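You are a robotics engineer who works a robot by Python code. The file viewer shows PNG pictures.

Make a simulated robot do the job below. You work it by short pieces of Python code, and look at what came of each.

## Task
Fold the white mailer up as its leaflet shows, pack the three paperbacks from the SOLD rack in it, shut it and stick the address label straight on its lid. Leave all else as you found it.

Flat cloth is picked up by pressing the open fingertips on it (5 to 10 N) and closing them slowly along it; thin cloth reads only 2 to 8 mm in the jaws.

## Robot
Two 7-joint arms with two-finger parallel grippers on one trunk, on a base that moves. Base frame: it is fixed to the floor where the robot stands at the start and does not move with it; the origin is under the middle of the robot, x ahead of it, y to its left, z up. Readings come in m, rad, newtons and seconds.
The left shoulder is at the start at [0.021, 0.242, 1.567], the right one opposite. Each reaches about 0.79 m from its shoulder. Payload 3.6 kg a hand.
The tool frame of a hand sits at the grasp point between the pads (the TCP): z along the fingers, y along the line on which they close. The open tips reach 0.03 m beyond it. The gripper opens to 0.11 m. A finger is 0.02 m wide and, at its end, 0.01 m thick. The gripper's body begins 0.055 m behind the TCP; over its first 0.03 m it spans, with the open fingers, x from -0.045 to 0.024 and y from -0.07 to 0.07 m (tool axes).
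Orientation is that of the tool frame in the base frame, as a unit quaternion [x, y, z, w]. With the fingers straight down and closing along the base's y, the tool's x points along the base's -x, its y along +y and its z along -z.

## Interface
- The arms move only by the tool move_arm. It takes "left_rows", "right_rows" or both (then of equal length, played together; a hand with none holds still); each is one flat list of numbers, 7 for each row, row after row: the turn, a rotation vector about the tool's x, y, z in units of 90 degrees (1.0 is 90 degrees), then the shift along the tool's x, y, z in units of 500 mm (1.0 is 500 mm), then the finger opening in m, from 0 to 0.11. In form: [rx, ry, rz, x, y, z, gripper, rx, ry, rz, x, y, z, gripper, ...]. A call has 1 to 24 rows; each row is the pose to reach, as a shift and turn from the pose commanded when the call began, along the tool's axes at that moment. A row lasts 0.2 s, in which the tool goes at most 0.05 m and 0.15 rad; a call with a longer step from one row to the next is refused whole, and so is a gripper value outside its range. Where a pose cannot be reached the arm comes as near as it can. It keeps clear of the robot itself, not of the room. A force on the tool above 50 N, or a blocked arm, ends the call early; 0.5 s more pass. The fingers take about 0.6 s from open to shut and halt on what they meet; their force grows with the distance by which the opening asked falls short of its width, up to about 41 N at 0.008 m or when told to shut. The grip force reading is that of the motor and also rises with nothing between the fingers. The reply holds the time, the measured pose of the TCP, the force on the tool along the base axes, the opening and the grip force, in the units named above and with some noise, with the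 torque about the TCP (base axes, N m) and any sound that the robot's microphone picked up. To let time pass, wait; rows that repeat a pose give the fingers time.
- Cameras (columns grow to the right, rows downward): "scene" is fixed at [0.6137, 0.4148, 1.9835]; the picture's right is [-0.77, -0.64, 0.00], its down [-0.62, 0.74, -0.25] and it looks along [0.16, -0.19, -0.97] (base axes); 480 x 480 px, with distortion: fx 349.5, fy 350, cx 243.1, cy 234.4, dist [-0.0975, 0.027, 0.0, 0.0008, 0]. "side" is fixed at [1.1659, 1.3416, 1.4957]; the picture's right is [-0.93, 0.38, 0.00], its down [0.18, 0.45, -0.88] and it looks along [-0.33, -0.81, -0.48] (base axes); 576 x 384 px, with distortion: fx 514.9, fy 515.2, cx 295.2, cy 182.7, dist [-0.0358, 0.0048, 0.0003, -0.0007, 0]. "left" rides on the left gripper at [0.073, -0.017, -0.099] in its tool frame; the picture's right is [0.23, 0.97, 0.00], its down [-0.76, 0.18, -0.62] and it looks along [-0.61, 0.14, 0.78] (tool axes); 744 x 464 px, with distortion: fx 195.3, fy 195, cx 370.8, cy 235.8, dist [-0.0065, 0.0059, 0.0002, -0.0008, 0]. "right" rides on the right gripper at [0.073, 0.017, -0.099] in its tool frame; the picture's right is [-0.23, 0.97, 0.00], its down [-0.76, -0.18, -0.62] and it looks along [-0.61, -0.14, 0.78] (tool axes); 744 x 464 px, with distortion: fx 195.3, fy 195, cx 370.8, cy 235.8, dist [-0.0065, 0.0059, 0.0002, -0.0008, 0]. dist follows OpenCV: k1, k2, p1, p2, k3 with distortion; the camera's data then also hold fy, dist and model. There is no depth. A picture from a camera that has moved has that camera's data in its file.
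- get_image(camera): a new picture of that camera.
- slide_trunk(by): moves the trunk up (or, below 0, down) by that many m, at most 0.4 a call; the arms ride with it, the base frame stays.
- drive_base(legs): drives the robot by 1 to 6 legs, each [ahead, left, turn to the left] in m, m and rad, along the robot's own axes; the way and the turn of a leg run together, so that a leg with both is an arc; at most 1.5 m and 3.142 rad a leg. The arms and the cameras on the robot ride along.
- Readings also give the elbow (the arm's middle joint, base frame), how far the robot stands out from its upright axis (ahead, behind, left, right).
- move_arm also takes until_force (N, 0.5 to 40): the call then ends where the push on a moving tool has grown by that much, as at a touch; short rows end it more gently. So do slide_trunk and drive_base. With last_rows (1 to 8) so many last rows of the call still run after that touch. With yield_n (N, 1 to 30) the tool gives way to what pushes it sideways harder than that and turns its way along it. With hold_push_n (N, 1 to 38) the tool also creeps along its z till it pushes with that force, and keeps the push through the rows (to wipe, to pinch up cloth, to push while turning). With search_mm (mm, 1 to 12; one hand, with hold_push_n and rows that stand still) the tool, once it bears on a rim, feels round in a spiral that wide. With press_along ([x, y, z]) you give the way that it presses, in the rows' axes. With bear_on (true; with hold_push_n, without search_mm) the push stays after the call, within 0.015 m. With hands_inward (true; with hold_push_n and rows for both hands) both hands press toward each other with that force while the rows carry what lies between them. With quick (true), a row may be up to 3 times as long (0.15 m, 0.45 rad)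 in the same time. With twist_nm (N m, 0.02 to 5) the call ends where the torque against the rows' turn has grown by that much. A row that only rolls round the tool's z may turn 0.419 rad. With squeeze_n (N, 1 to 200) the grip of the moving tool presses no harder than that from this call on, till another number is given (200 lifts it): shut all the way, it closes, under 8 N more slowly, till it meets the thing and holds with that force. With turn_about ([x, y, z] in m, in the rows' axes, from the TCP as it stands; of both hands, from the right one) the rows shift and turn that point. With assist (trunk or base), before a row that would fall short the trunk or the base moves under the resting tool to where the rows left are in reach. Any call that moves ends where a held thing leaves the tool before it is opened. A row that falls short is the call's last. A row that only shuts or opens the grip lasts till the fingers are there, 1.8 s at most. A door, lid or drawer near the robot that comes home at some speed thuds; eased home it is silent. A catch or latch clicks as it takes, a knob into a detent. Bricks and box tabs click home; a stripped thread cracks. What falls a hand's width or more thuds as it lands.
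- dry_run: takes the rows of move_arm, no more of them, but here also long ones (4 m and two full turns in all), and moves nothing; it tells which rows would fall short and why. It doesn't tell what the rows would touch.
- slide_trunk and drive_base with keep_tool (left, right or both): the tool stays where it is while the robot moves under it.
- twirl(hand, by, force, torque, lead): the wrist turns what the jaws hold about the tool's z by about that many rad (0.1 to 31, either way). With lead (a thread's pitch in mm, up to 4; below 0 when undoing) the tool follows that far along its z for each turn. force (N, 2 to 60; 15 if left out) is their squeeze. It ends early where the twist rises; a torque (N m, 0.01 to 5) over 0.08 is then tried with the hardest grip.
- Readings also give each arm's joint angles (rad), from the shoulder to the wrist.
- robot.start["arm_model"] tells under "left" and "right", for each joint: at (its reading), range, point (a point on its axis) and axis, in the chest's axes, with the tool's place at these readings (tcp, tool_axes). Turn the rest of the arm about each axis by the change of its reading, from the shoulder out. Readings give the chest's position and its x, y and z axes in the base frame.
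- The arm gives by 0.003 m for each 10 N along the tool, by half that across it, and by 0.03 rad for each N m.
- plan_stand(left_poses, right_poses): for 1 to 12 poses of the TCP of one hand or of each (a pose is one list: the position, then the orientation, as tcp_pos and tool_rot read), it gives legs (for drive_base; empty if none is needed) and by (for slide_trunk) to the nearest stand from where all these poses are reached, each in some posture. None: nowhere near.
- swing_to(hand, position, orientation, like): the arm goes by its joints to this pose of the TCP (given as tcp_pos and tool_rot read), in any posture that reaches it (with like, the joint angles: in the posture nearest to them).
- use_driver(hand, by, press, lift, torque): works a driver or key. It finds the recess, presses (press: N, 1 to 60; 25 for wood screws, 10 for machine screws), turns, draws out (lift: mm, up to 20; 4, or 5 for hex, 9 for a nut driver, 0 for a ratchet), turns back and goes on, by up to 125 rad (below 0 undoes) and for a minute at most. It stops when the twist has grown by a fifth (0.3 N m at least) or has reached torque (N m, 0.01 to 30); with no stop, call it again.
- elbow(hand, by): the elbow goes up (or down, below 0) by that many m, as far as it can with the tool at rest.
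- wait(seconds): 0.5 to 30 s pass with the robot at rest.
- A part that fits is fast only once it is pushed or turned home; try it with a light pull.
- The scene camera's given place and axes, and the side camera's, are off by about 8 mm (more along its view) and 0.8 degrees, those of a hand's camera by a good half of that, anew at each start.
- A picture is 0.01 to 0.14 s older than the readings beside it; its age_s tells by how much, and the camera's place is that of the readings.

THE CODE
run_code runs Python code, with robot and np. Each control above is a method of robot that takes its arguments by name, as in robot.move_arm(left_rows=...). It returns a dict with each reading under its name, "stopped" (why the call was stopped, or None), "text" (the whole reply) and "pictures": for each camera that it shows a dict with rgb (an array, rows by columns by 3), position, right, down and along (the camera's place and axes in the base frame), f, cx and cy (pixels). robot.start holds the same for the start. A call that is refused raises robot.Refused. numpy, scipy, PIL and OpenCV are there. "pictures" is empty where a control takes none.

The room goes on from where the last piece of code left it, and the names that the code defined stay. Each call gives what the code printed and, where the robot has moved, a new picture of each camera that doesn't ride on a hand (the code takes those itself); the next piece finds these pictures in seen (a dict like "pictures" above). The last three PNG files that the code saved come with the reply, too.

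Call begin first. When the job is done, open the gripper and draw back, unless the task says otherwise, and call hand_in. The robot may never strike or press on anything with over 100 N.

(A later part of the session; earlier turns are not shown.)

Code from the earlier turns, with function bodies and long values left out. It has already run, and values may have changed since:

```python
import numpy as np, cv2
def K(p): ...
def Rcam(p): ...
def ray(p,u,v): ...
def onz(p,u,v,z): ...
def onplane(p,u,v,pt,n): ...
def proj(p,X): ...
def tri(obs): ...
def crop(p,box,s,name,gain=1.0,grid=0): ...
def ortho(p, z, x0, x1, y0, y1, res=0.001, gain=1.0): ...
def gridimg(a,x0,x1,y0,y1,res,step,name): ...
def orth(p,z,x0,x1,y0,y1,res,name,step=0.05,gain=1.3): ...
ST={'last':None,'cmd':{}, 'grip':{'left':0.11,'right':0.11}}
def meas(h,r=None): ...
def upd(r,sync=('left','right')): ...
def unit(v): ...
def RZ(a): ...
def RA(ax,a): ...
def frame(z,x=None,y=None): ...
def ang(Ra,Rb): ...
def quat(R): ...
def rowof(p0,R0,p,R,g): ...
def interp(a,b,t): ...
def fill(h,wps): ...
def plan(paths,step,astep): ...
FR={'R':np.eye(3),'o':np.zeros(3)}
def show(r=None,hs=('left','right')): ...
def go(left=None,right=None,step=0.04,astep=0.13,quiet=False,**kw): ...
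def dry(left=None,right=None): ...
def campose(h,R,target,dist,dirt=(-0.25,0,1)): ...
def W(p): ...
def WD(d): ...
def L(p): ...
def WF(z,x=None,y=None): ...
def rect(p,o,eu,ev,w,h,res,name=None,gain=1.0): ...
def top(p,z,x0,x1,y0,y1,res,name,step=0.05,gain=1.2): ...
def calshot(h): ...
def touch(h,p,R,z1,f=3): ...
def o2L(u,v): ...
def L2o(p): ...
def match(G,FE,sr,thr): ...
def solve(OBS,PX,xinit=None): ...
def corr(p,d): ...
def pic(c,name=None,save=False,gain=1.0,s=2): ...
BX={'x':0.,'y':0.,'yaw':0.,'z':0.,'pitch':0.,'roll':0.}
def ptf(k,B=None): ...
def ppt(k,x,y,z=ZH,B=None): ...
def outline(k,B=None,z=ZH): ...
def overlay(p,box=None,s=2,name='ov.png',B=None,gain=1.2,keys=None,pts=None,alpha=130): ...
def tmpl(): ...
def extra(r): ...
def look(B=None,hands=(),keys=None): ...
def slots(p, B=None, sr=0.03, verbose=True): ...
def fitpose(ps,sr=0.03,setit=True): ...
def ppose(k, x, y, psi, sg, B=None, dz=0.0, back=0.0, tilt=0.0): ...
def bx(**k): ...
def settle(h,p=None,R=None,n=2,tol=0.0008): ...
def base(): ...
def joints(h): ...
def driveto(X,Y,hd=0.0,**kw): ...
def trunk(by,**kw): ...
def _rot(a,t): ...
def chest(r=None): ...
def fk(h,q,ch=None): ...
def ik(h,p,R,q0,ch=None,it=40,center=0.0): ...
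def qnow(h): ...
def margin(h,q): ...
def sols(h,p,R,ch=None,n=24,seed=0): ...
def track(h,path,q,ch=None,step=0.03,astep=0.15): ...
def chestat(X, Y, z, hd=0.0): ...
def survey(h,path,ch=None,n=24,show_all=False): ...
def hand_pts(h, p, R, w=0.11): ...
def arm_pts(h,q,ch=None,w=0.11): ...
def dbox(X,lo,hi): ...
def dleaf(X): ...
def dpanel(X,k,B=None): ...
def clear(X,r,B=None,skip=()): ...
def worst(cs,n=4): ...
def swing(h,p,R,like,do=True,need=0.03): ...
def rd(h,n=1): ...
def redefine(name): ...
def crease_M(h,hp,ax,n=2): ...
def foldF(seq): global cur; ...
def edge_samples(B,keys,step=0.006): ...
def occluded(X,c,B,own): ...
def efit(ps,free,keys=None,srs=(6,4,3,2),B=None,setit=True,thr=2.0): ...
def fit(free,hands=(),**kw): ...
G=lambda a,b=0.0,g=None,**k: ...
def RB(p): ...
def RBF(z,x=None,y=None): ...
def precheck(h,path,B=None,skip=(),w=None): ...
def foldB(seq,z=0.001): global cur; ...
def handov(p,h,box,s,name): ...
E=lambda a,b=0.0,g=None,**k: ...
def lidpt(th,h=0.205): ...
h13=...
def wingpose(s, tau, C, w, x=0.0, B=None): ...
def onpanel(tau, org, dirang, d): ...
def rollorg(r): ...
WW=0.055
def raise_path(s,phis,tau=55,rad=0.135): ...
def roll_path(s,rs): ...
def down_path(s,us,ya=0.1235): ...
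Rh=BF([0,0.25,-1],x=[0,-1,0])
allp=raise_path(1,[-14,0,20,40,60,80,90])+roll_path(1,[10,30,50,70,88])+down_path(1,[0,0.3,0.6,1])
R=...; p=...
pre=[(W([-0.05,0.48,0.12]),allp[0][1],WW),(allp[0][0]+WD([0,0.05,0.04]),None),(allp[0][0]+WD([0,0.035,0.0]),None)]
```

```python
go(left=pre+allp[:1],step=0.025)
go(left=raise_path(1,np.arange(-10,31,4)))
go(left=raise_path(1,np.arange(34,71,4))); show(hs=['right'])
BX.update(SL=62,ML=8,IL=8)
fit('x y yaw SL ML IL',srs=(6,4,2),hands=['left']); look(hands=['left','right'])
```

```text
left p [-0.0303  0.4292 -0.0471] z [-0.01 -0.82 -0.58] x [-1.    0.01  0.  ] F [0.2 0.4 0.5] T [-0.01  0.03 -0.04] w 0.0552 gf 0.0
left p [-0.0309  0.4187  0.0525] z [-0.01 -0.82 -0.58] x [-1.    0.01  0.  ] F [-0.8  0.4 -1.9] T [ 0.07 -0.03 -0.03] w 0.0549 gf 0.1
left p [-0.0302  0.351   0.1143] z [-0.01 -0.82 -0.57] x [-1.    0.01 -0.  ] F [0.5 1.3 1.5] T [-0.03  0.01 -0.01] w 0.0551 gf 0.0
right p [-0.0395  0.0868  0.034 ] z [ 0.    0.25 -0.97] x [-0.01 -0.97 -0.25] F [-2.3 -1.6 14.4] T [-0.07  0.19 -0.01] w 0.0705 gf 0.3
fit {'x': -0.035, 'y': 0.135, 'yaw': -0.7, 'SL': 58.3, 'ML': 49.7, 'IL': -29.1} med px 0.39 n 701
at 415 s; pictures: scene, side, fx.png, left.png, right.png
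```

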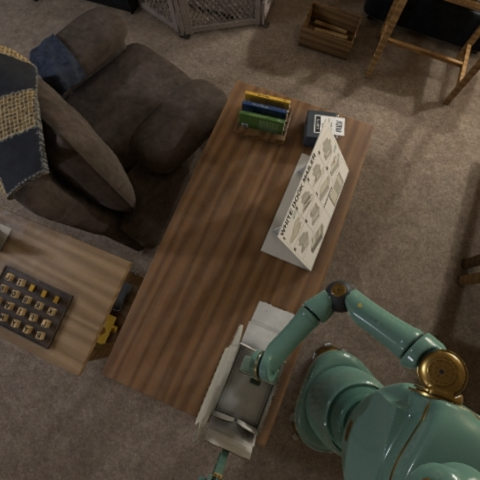

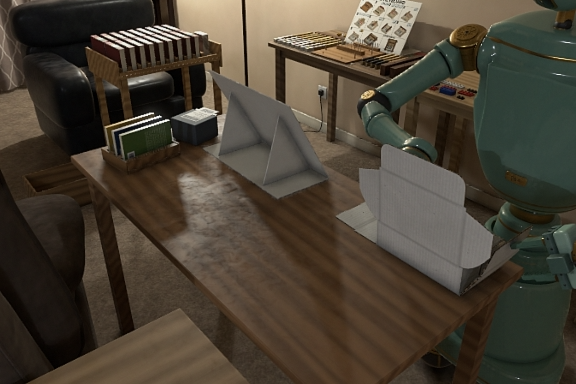

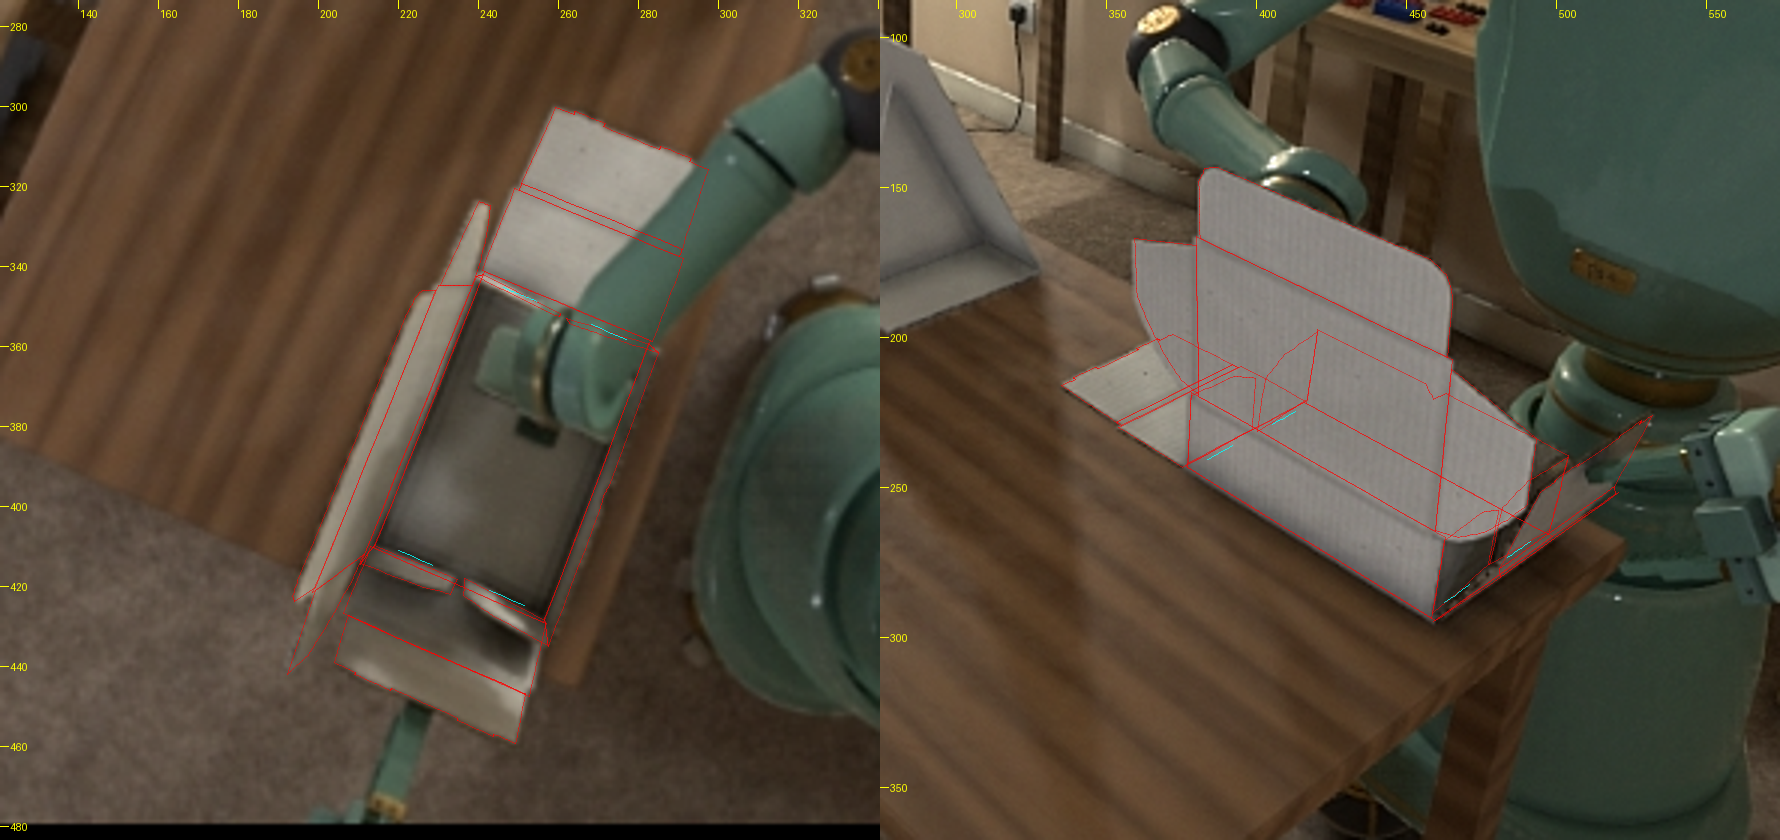

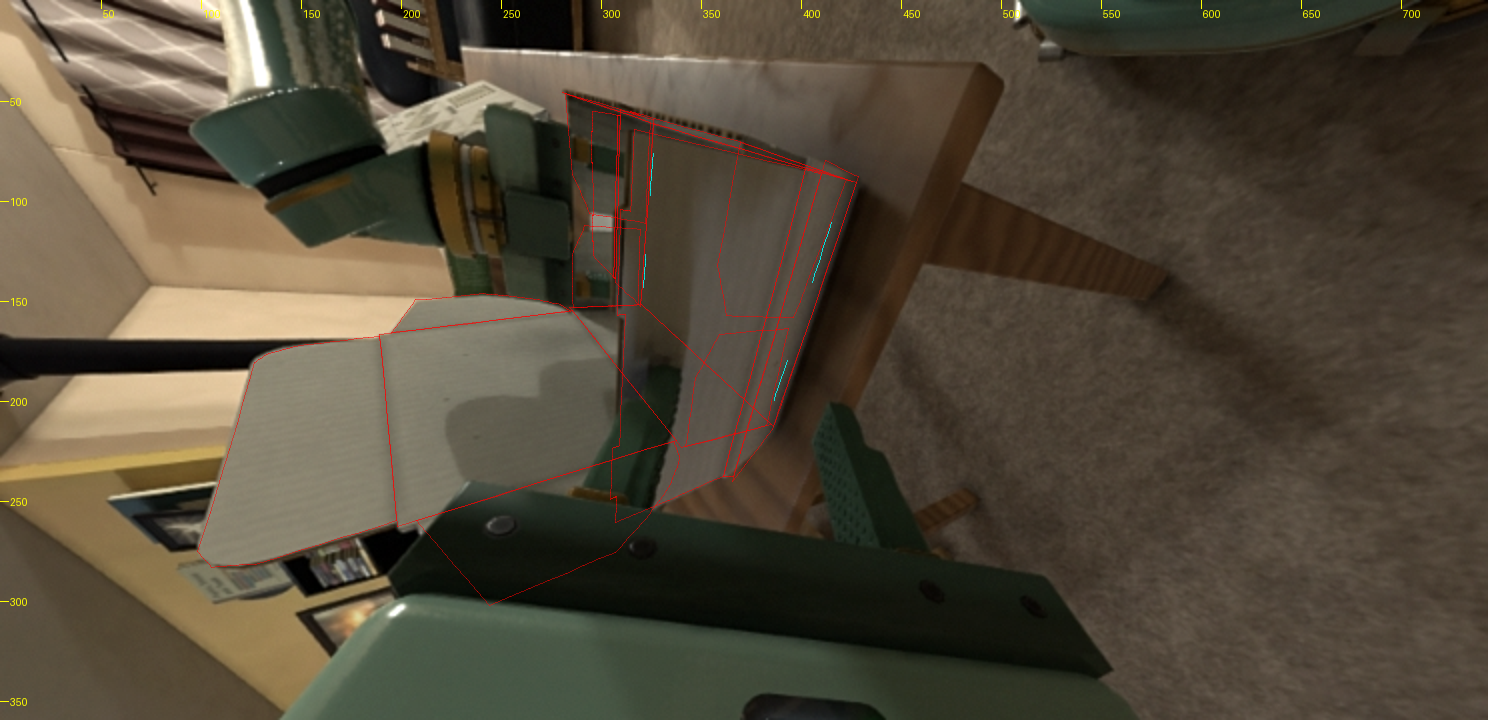

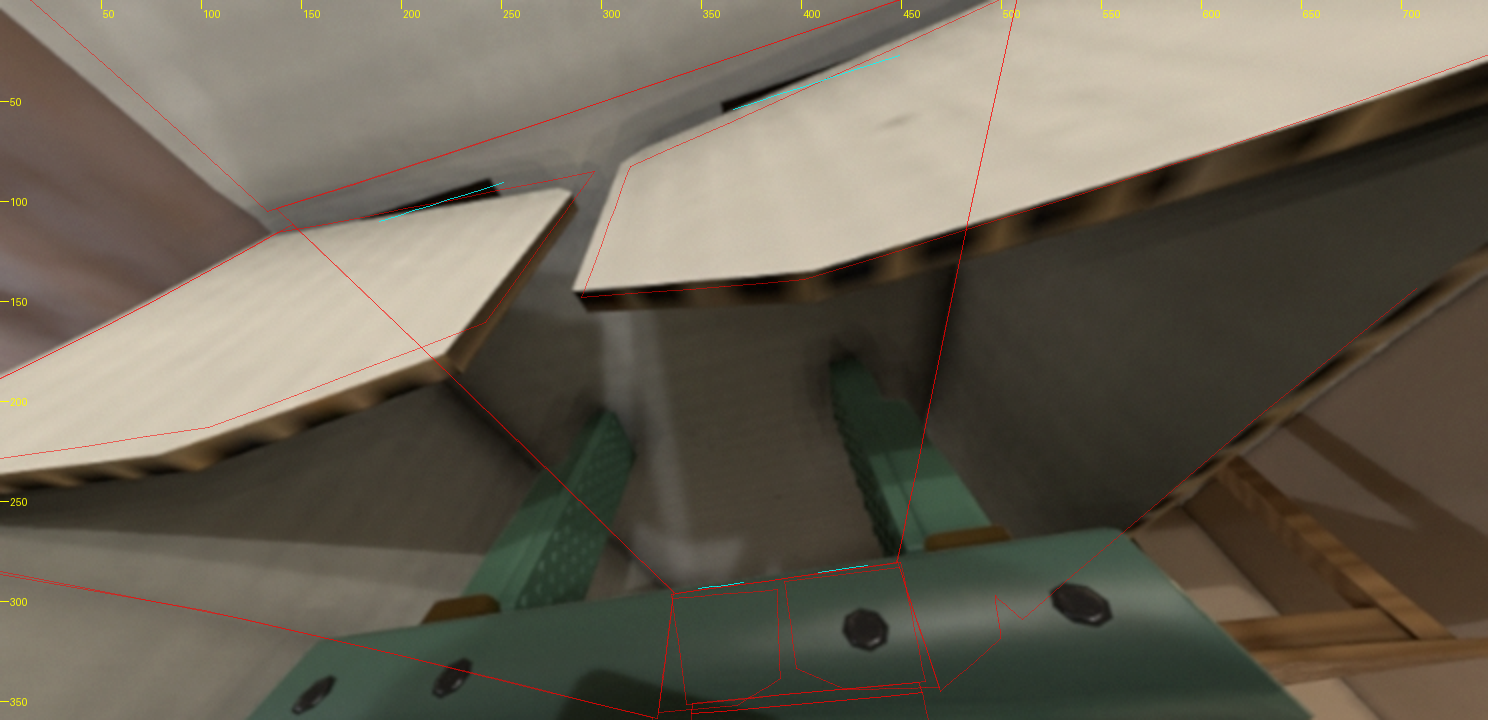

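```python
go(left=raise_path(1,np.arange(73,91,3)))
go(left=roll_path(1,np.arange(5,31,5)))
go(left=roll_path(1,np.arange(35,61,5))); show(hs=['right'])
BX.update(SL=90,ML=30,IL=30)
look(hands=['left'])
```

```text
left p [-0.0326  0.3086  0.1261] z [-0.01 -0.82 -0.58] x [-1.    0.01 -0.  ] F [0.6 1.1 0.3] T [0.02 0.   0.03] w 0.055 gf 0.1
left p [-0.0333  0.2763  0.1215] z [-0.01 -0.73 -0.68] x [-1.    0.01  0.  ] F [-1.6  1.6  1.6] T [-0.09  0.01 -0.06] w 0.0552 gf 1.2
left p [-0.0339  0.2564  0.1088] z [-0.01 -0.63 -0.78] x [-1.    0.01  0.  ] F [-0.3  1.1  3.9] T [-0.14  0.    0.04] w 0.0558 gf 1.3
right p [-0.0394  0.0867  0.034 ] z [ 0.    0.25 -0.97] x [-0.01 -0.97 -0.25] F [-1.9 -1.3 15.1] T [-0.11  0.17  0.03] w 0.0705 gf 0.0
at 420 s; pictures: scene, side, fx.png, left.png
```

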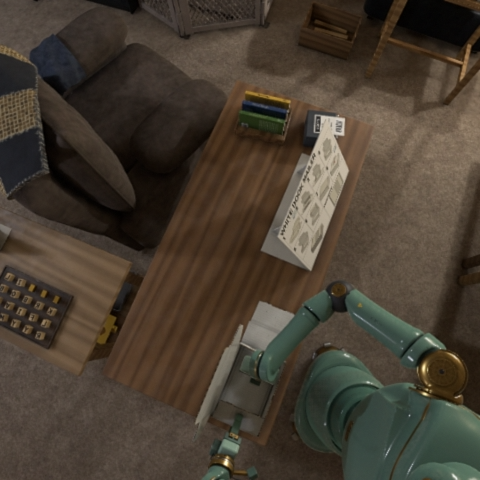

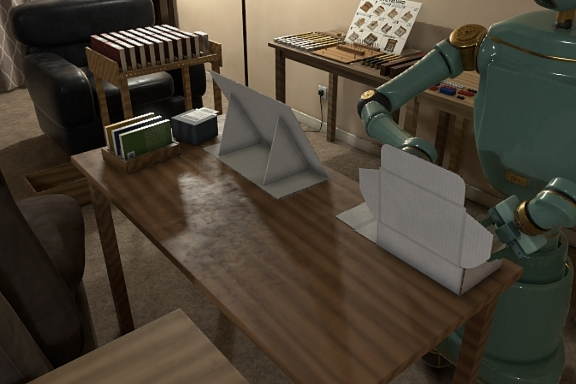

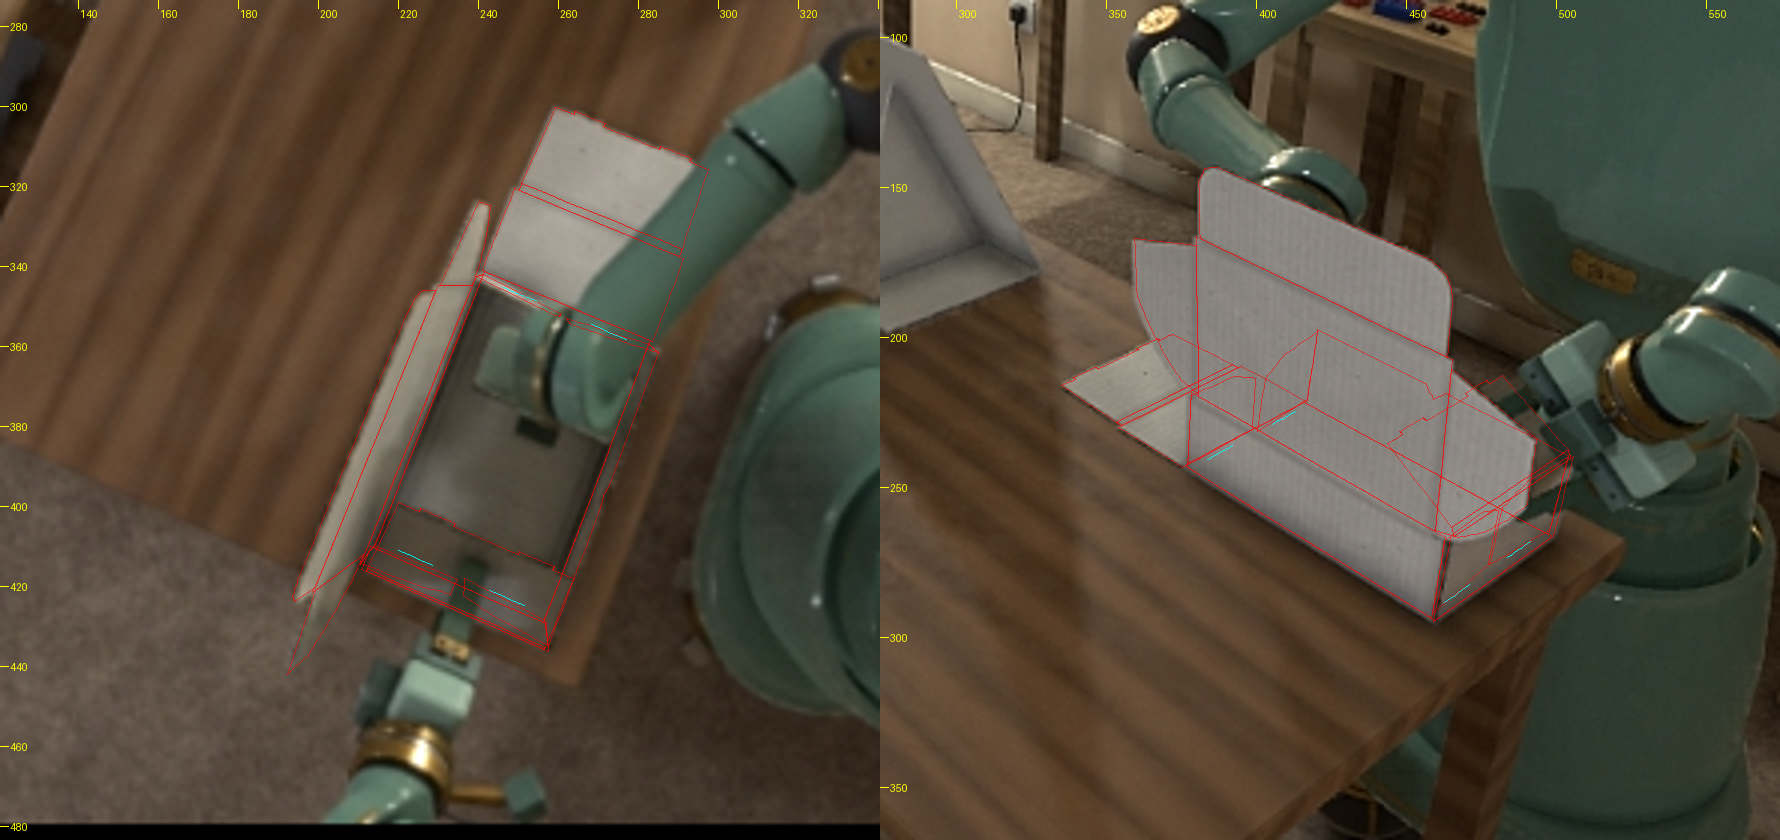

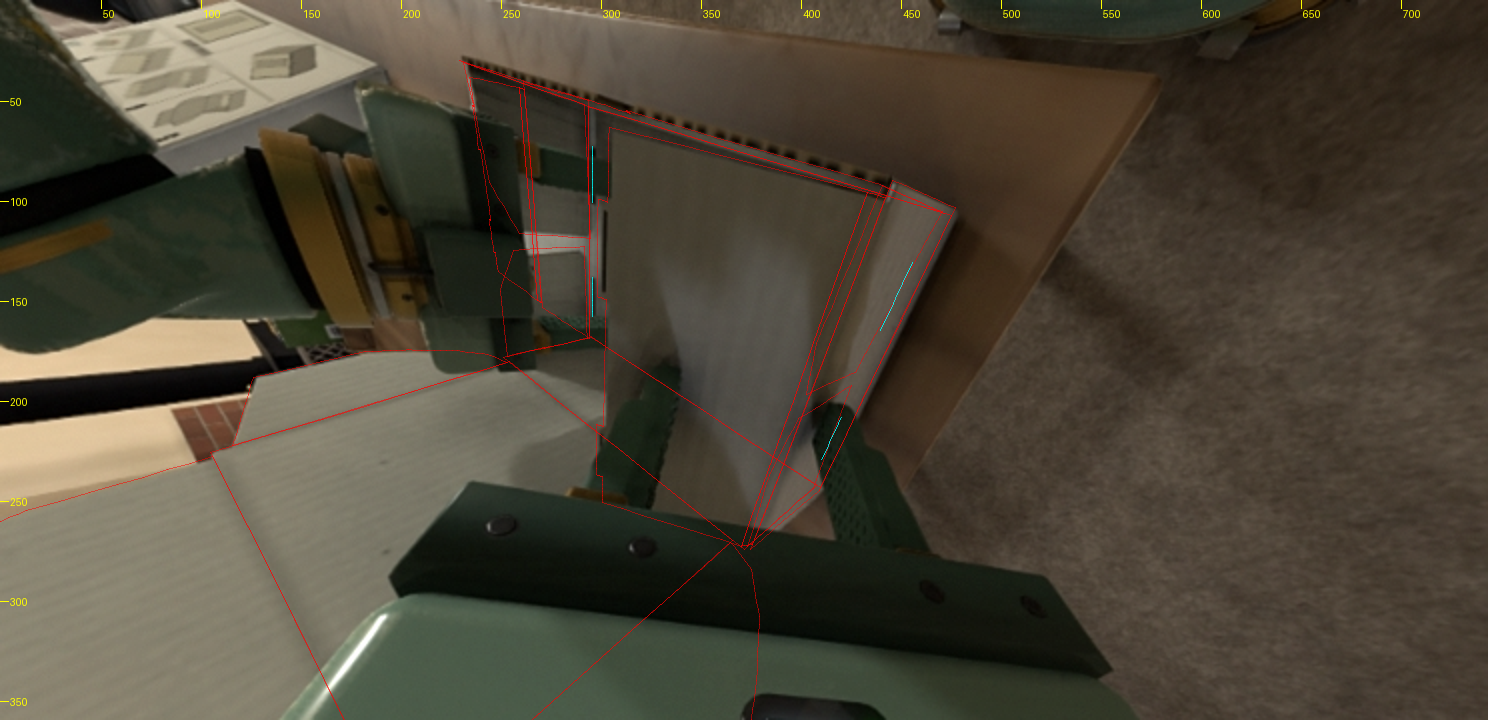

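```python
go(left=roll_path(1,np.arange(64,85,4)))
go(left=down_path(1,np.linspace(0,0.4,7)))
BX.update(SL=90,ML=53,IL=53)
overlay(pic('left'),(0,0,744,360),2,'l0.png')
if ST['ok'] and np.linalg.norm(ST['last']['left_force'])<12:
    go(left=down_path(1,np.linspace(0.47,1,9)))
    BX.update(SL=90,ML=65,IL=65)
look(hands=['left'])
```

```text
left p [-0.0338  0.2512  0.0969] z [-0.01 -0.53 -0.85] x [-1.    0.01  0.  ] F [ 0.4 -0.1  2.8] T [-0.08 -0.01  0.02] w 0.0558 gf 0.8
left p [-0.0338  0.241   0.0827] z [-0.01 -0.31 -0.95] x [-1.    0.01  0.  ] F [ 0.2 -0.4  3. ] T [-0.06 -0.01  0.  ] w 0.0552 gf 0.1
left p [-0.0363  0.2313  0.0653] z [ 0.   -0.01 -1.  ] x [-1.    0.01 -0.01] F [ 0.2 -2.5  1.3] T [-0.11 -0.02  0.03] w 0.0553 gf 1.3
at 426 s; pictures: scene, side, l0.png, fx.png, left.png
```

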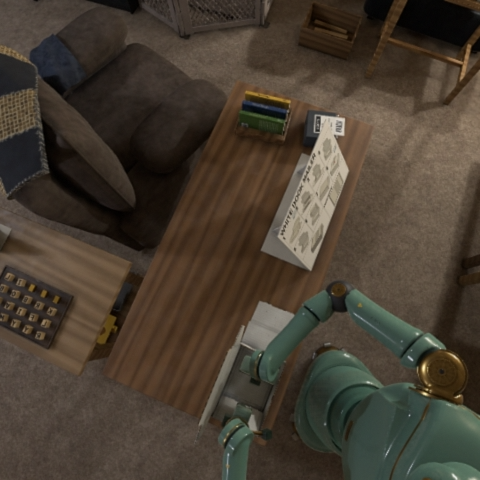

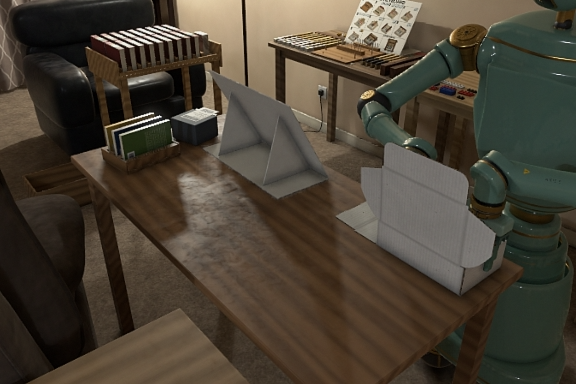

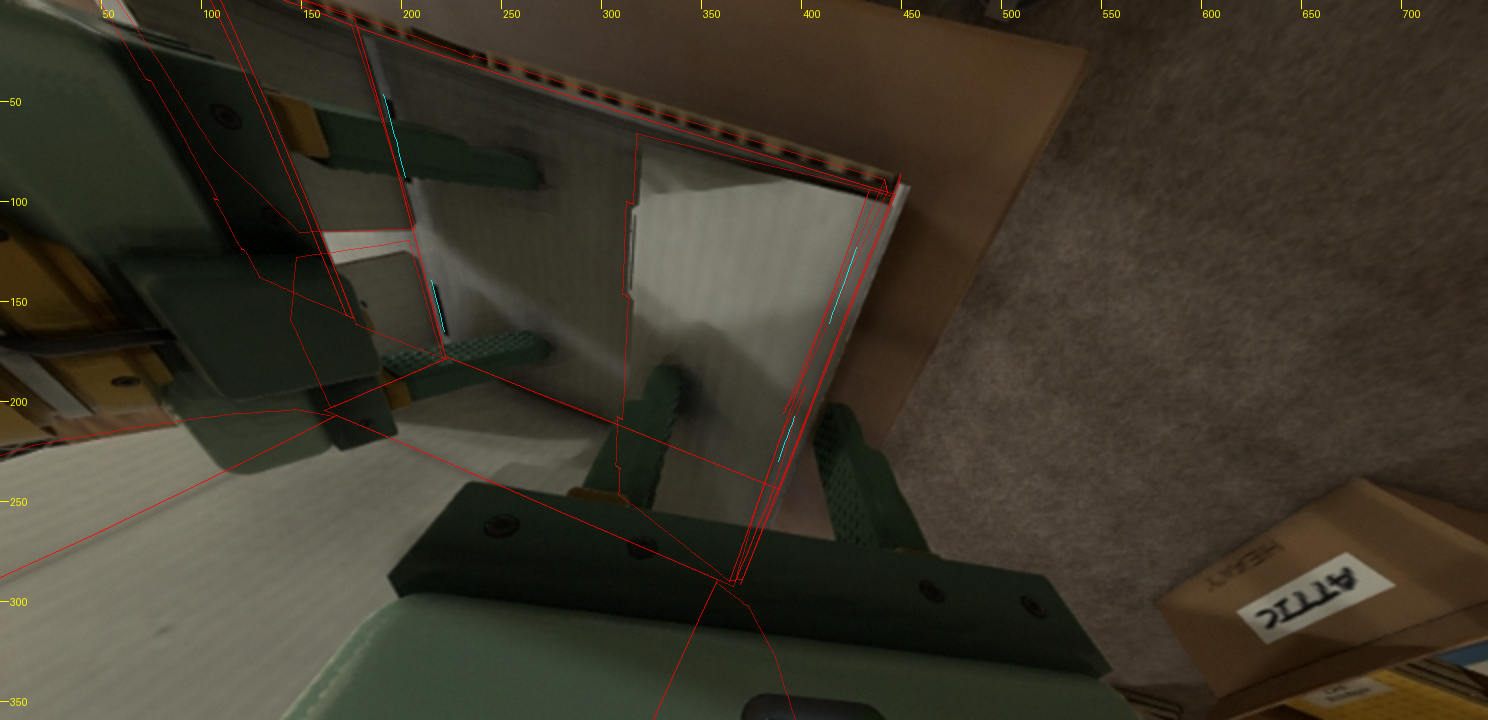

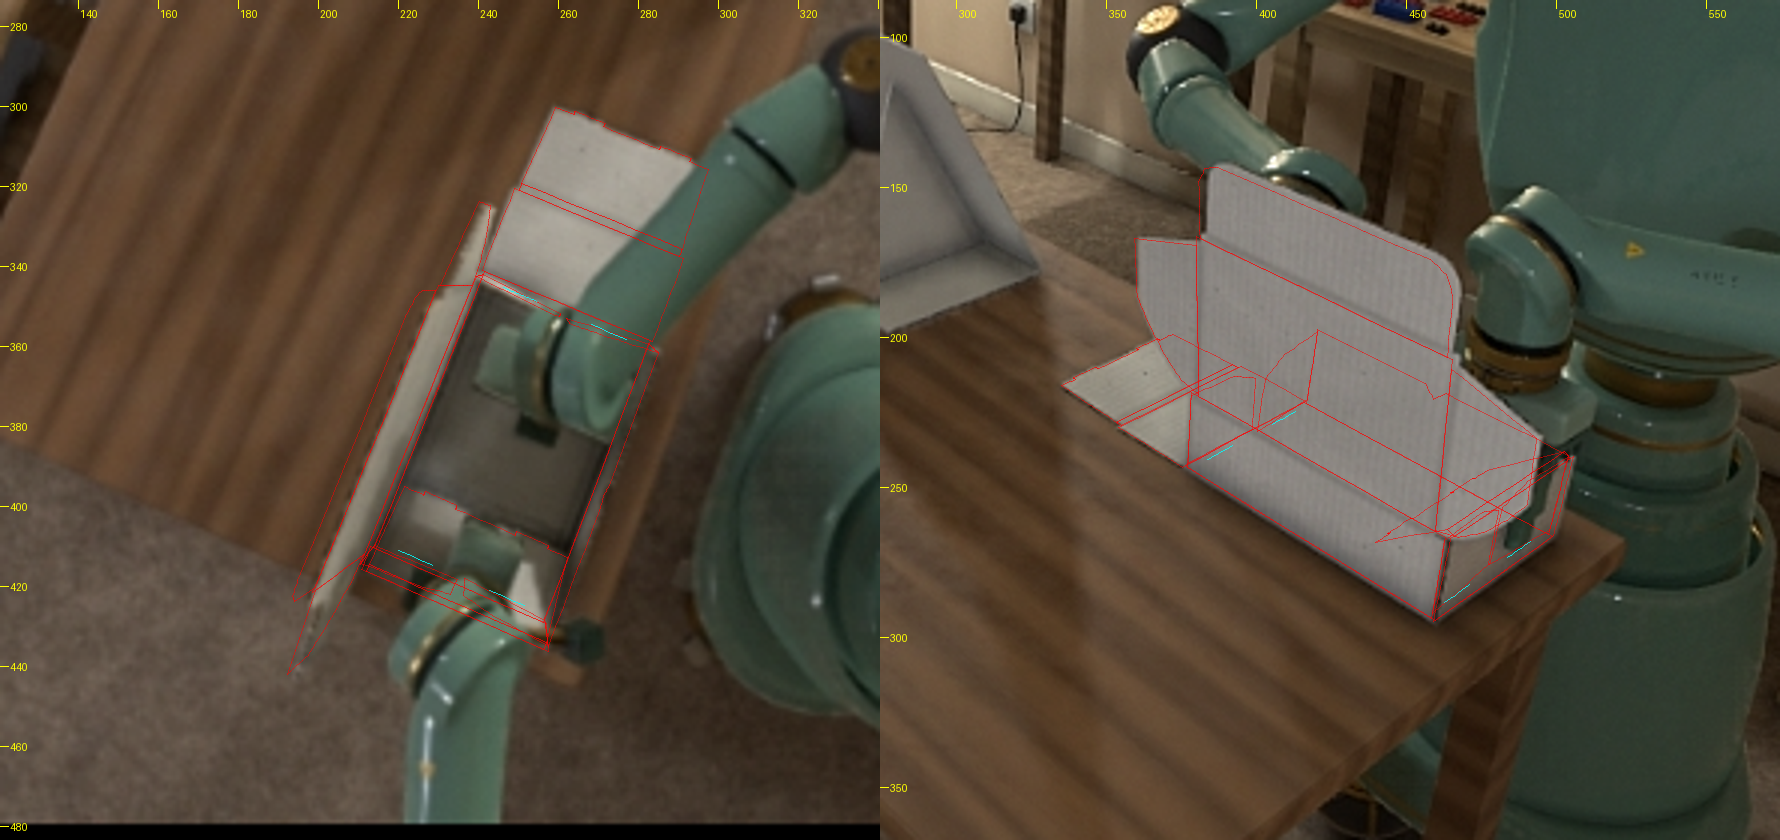

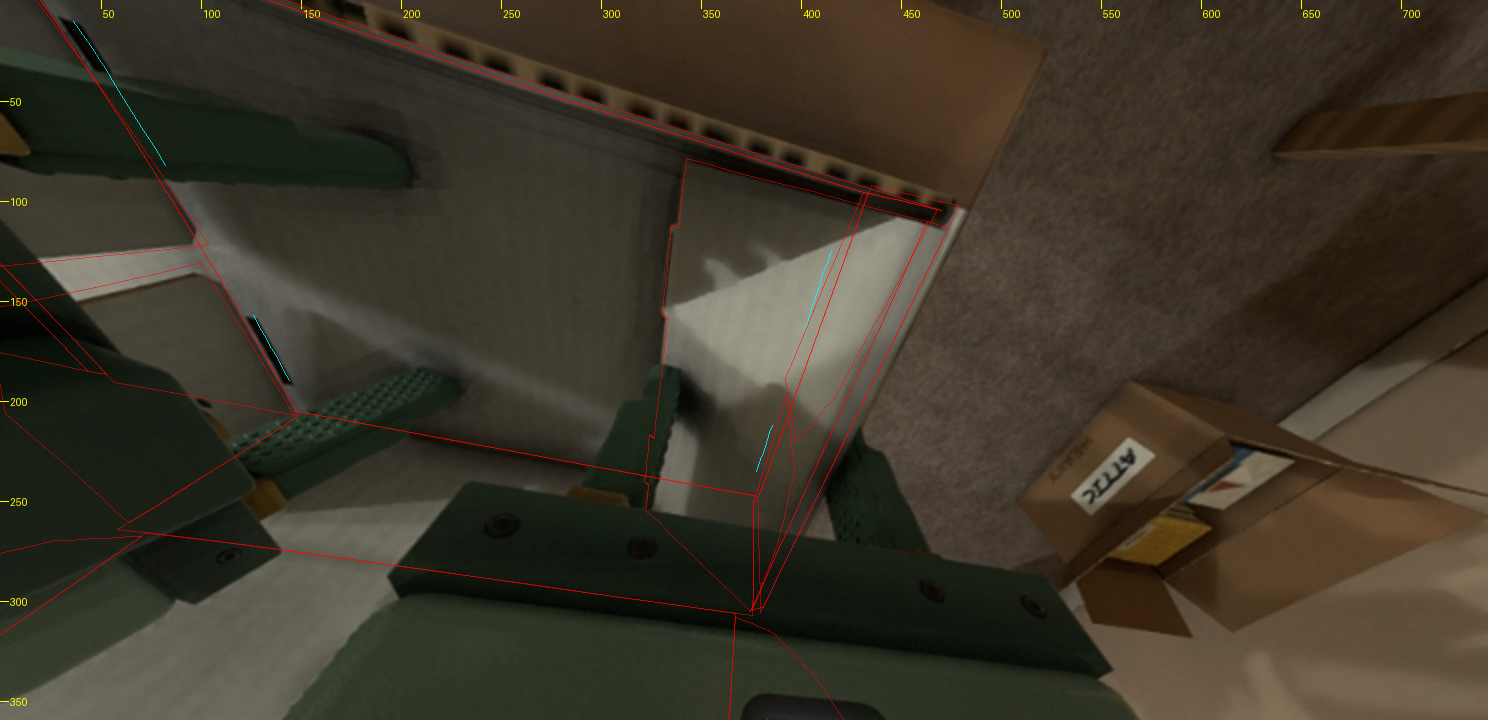

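```python
def squeeze_wall(s,h,ws,ya=0.1228):
    for w,z in ws:
        go(**{h:[wingpose(s,0,(ya-w,z),w)]*2})
        if not ST['ok']: break
squeeze_wall(1,'left',[(0.047,0.034),(0.039,0.031),(0.031,0.029),(0.024,0.027)])
BX.update(ML=81,IL=81); overlay(pic('left'),(200,50,600,330),3.5,'l0.png',alpha=60)
squeeze_wall(1,'left',[(0.018,0.026),(0.012,0.026)])
BX.update(ML=89,IL=89); overlay(pic('left'),(200,50,600,330),3.5,'l1.png',alpha=60)
```

```text
left p [-0.0368  0.2353  0.0629] z [ 0.  0. -1.] x [-1.    0.01 -0.  ] F [-0.5  1.2  2.9] T [ 0.03 -0.01  0.02] w 0.0467 gf 1.9
left p [-0.0347  0.2375  0.0617] z [-0.  0. -1.] x [-1.    0.02  0.  ] F [0.8 1.6 4. ] T [0.02 0.   0.01] w 0.0391 gf 2.2
left p [-0.0348  0.2423  0.0582] z [ 0.  0. -1.] x [-1.    0.02 -0.  ] F [ 0.5 -0.1  2. ] T [-0.04  0.01  0.  ] w 0.0311 gf 1.1
left p [-0.0352  0.2452  0.0571] z [-0.01 -0.01 -1.  ] x [-1.    0.02  0.01] F [0.5 1.9 4. ] T [-0.09  0.06 -0.03] w 0.0245 gf 3.2
left p [-0.0348  0.2462  0.0581] z [-0.   -0.01 -1.  ] x [-1.    0.02  0.  ] F [-3.2 -0.1  8.2] T [-0.35  0.19  0.02] w 0.0215 gf 17.1
left p [-0.0345  0.2481  0.057 ] z [ 0.   -0.02 -1.  ] x [-1.    0.01 -0.  ] F [ 0.3 -5.6  6.3] T [-0.52  0.03  0.06] w 0.0197 gf 22.5
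at 431 s; pictures: scene, side, l0.png, l1.png
```

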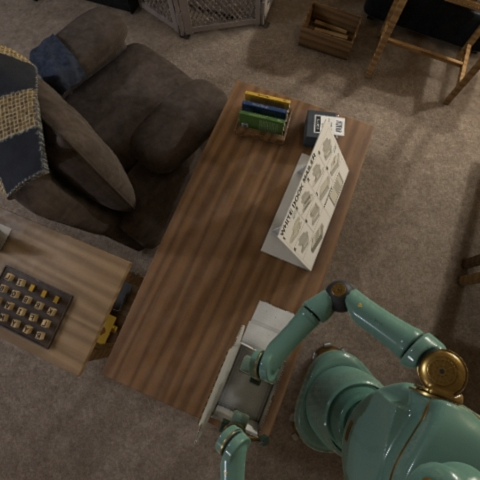

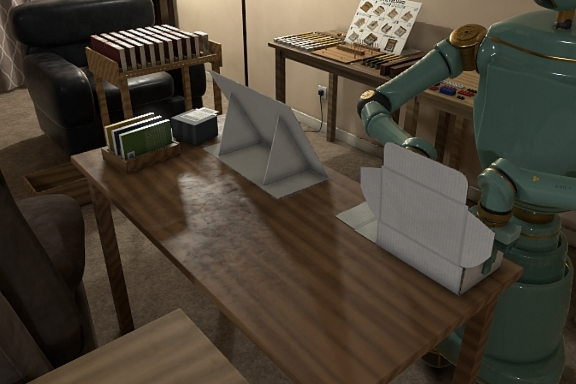

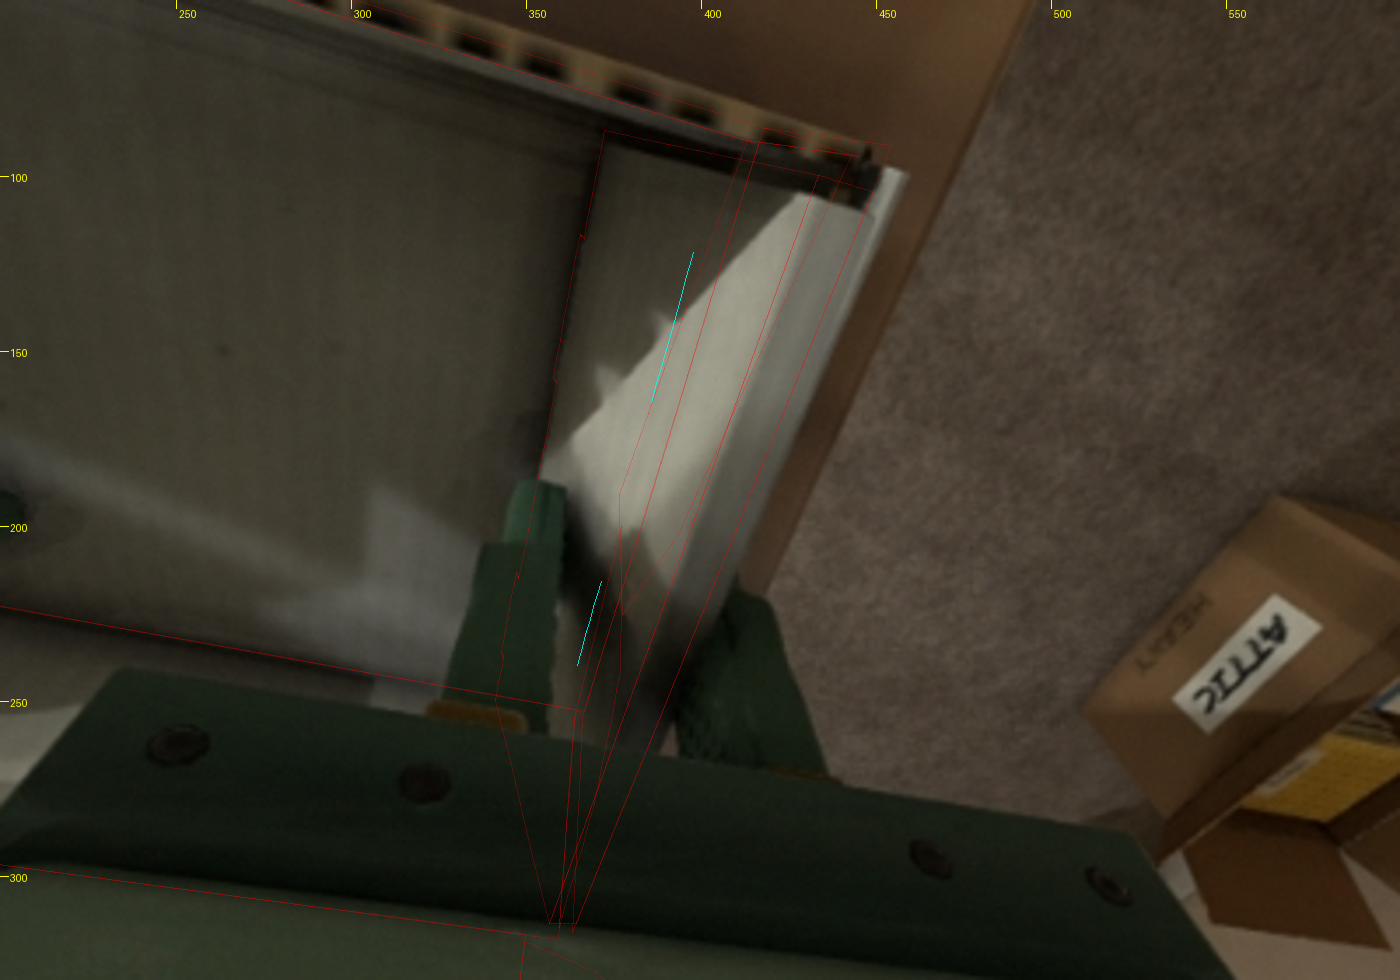

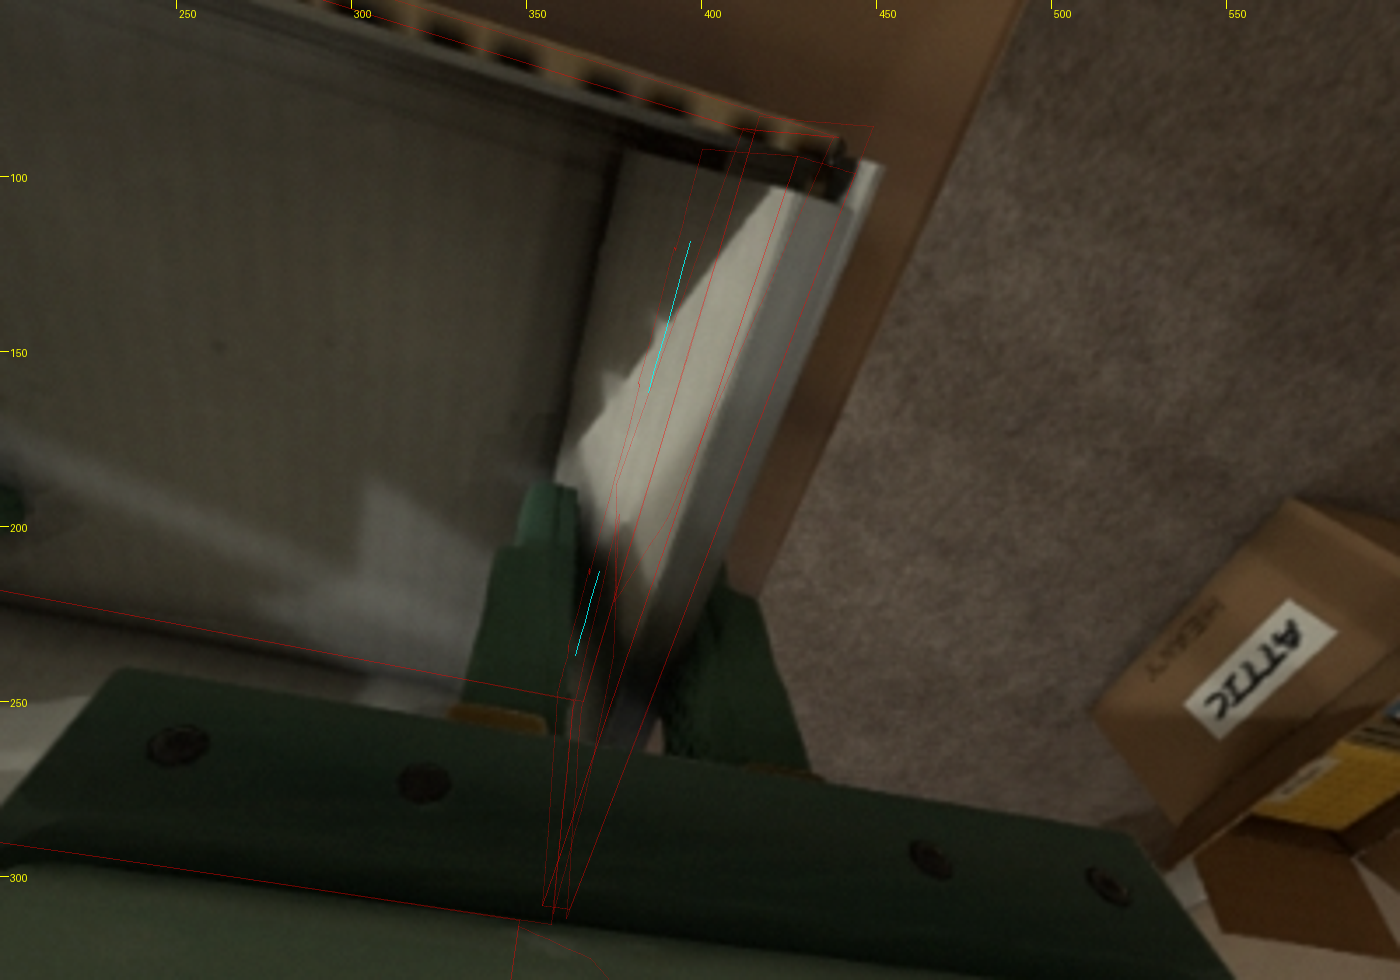

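```python
go(left=[wingpose(1,0,(0.1228-0.032,0.028),0.032)]*2)
go(left=[wingpose(1,0,(0.1228-0.032,0.020),0.032)]*2)
go(left=[wingpose(1,0,(0.1228-0.028,0.012),0.028)]*2)
go(left=[wingpose(1,0,(0.1228-0.022,0.013),0.022)]*2)
p,R,_=wingpose(1,0,(0.1228-0.015,0.014),0.015)
go(left=[(p,R,0.004)]*4,squeeze_n=200)
overlay(pic('left'),(200,50,600,330),3.5,'l1.png',alpha=60); show()
```

```text
left p [-0.0352  0.2421  0.0555] z [-0.   -0.01 -1.  ] x [-1.    0.02  0.  ] F [-0.7  0.2  1.3] T [-0.06  0.05  0.05] w 0.0323 gf 1.0
left p [-0.0342  0.2409  0.0499] z [ 0.  0. -1.] x [-1.    0.01 -0.  ] F [-0.4  3.   3. ] T [0.05 0.   0.01] w 0.033 gf 1.7
left p [-0.0348  0.2422  0.0441] z [ 0.  0. -1.] x [-1.    0.01 -0.  ] F [-0.9  2.8  5.7] T [-0.04  0.    0.02] w 0.0284 gf 3.3
left p [-0.0341  0.2456  0.0448] z [ 0.   -0.01 -1.  ] x [-1.    0.02 -0.  ] F [-0.5 -2.1  5.6] T [-0.5  -0.17  0.05] w 0.0245 gf 13.2
left p [-0.0321  0.2522  0.0458] z [ 0.  0. -1.] x [-1.    0.01 -0.  ] F [-0.7  8.8  6.1] T [-0.05 -0.03  0.01] w 0.0089 gf 23.5
left p [-0.0321  0.2522  0.0458] z [ 0.  0. -1.] x [-1.    0.01 -0.  ] F [-0.7  8.8  6.1] T [-0.05 -0.03  0.01] w 0.0089 gf 23.5
right p [-0.04    0.0865  0.0347] z [ 0.    0.24 -0.97] x [-0.01 -0.97 -0.24] F [-0.3 -4.9 12.1] T [-0.22  0.16 -0.03] w 0.0705 gf 0.1
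at 434 s; pictures: scene, side, l1.png
```

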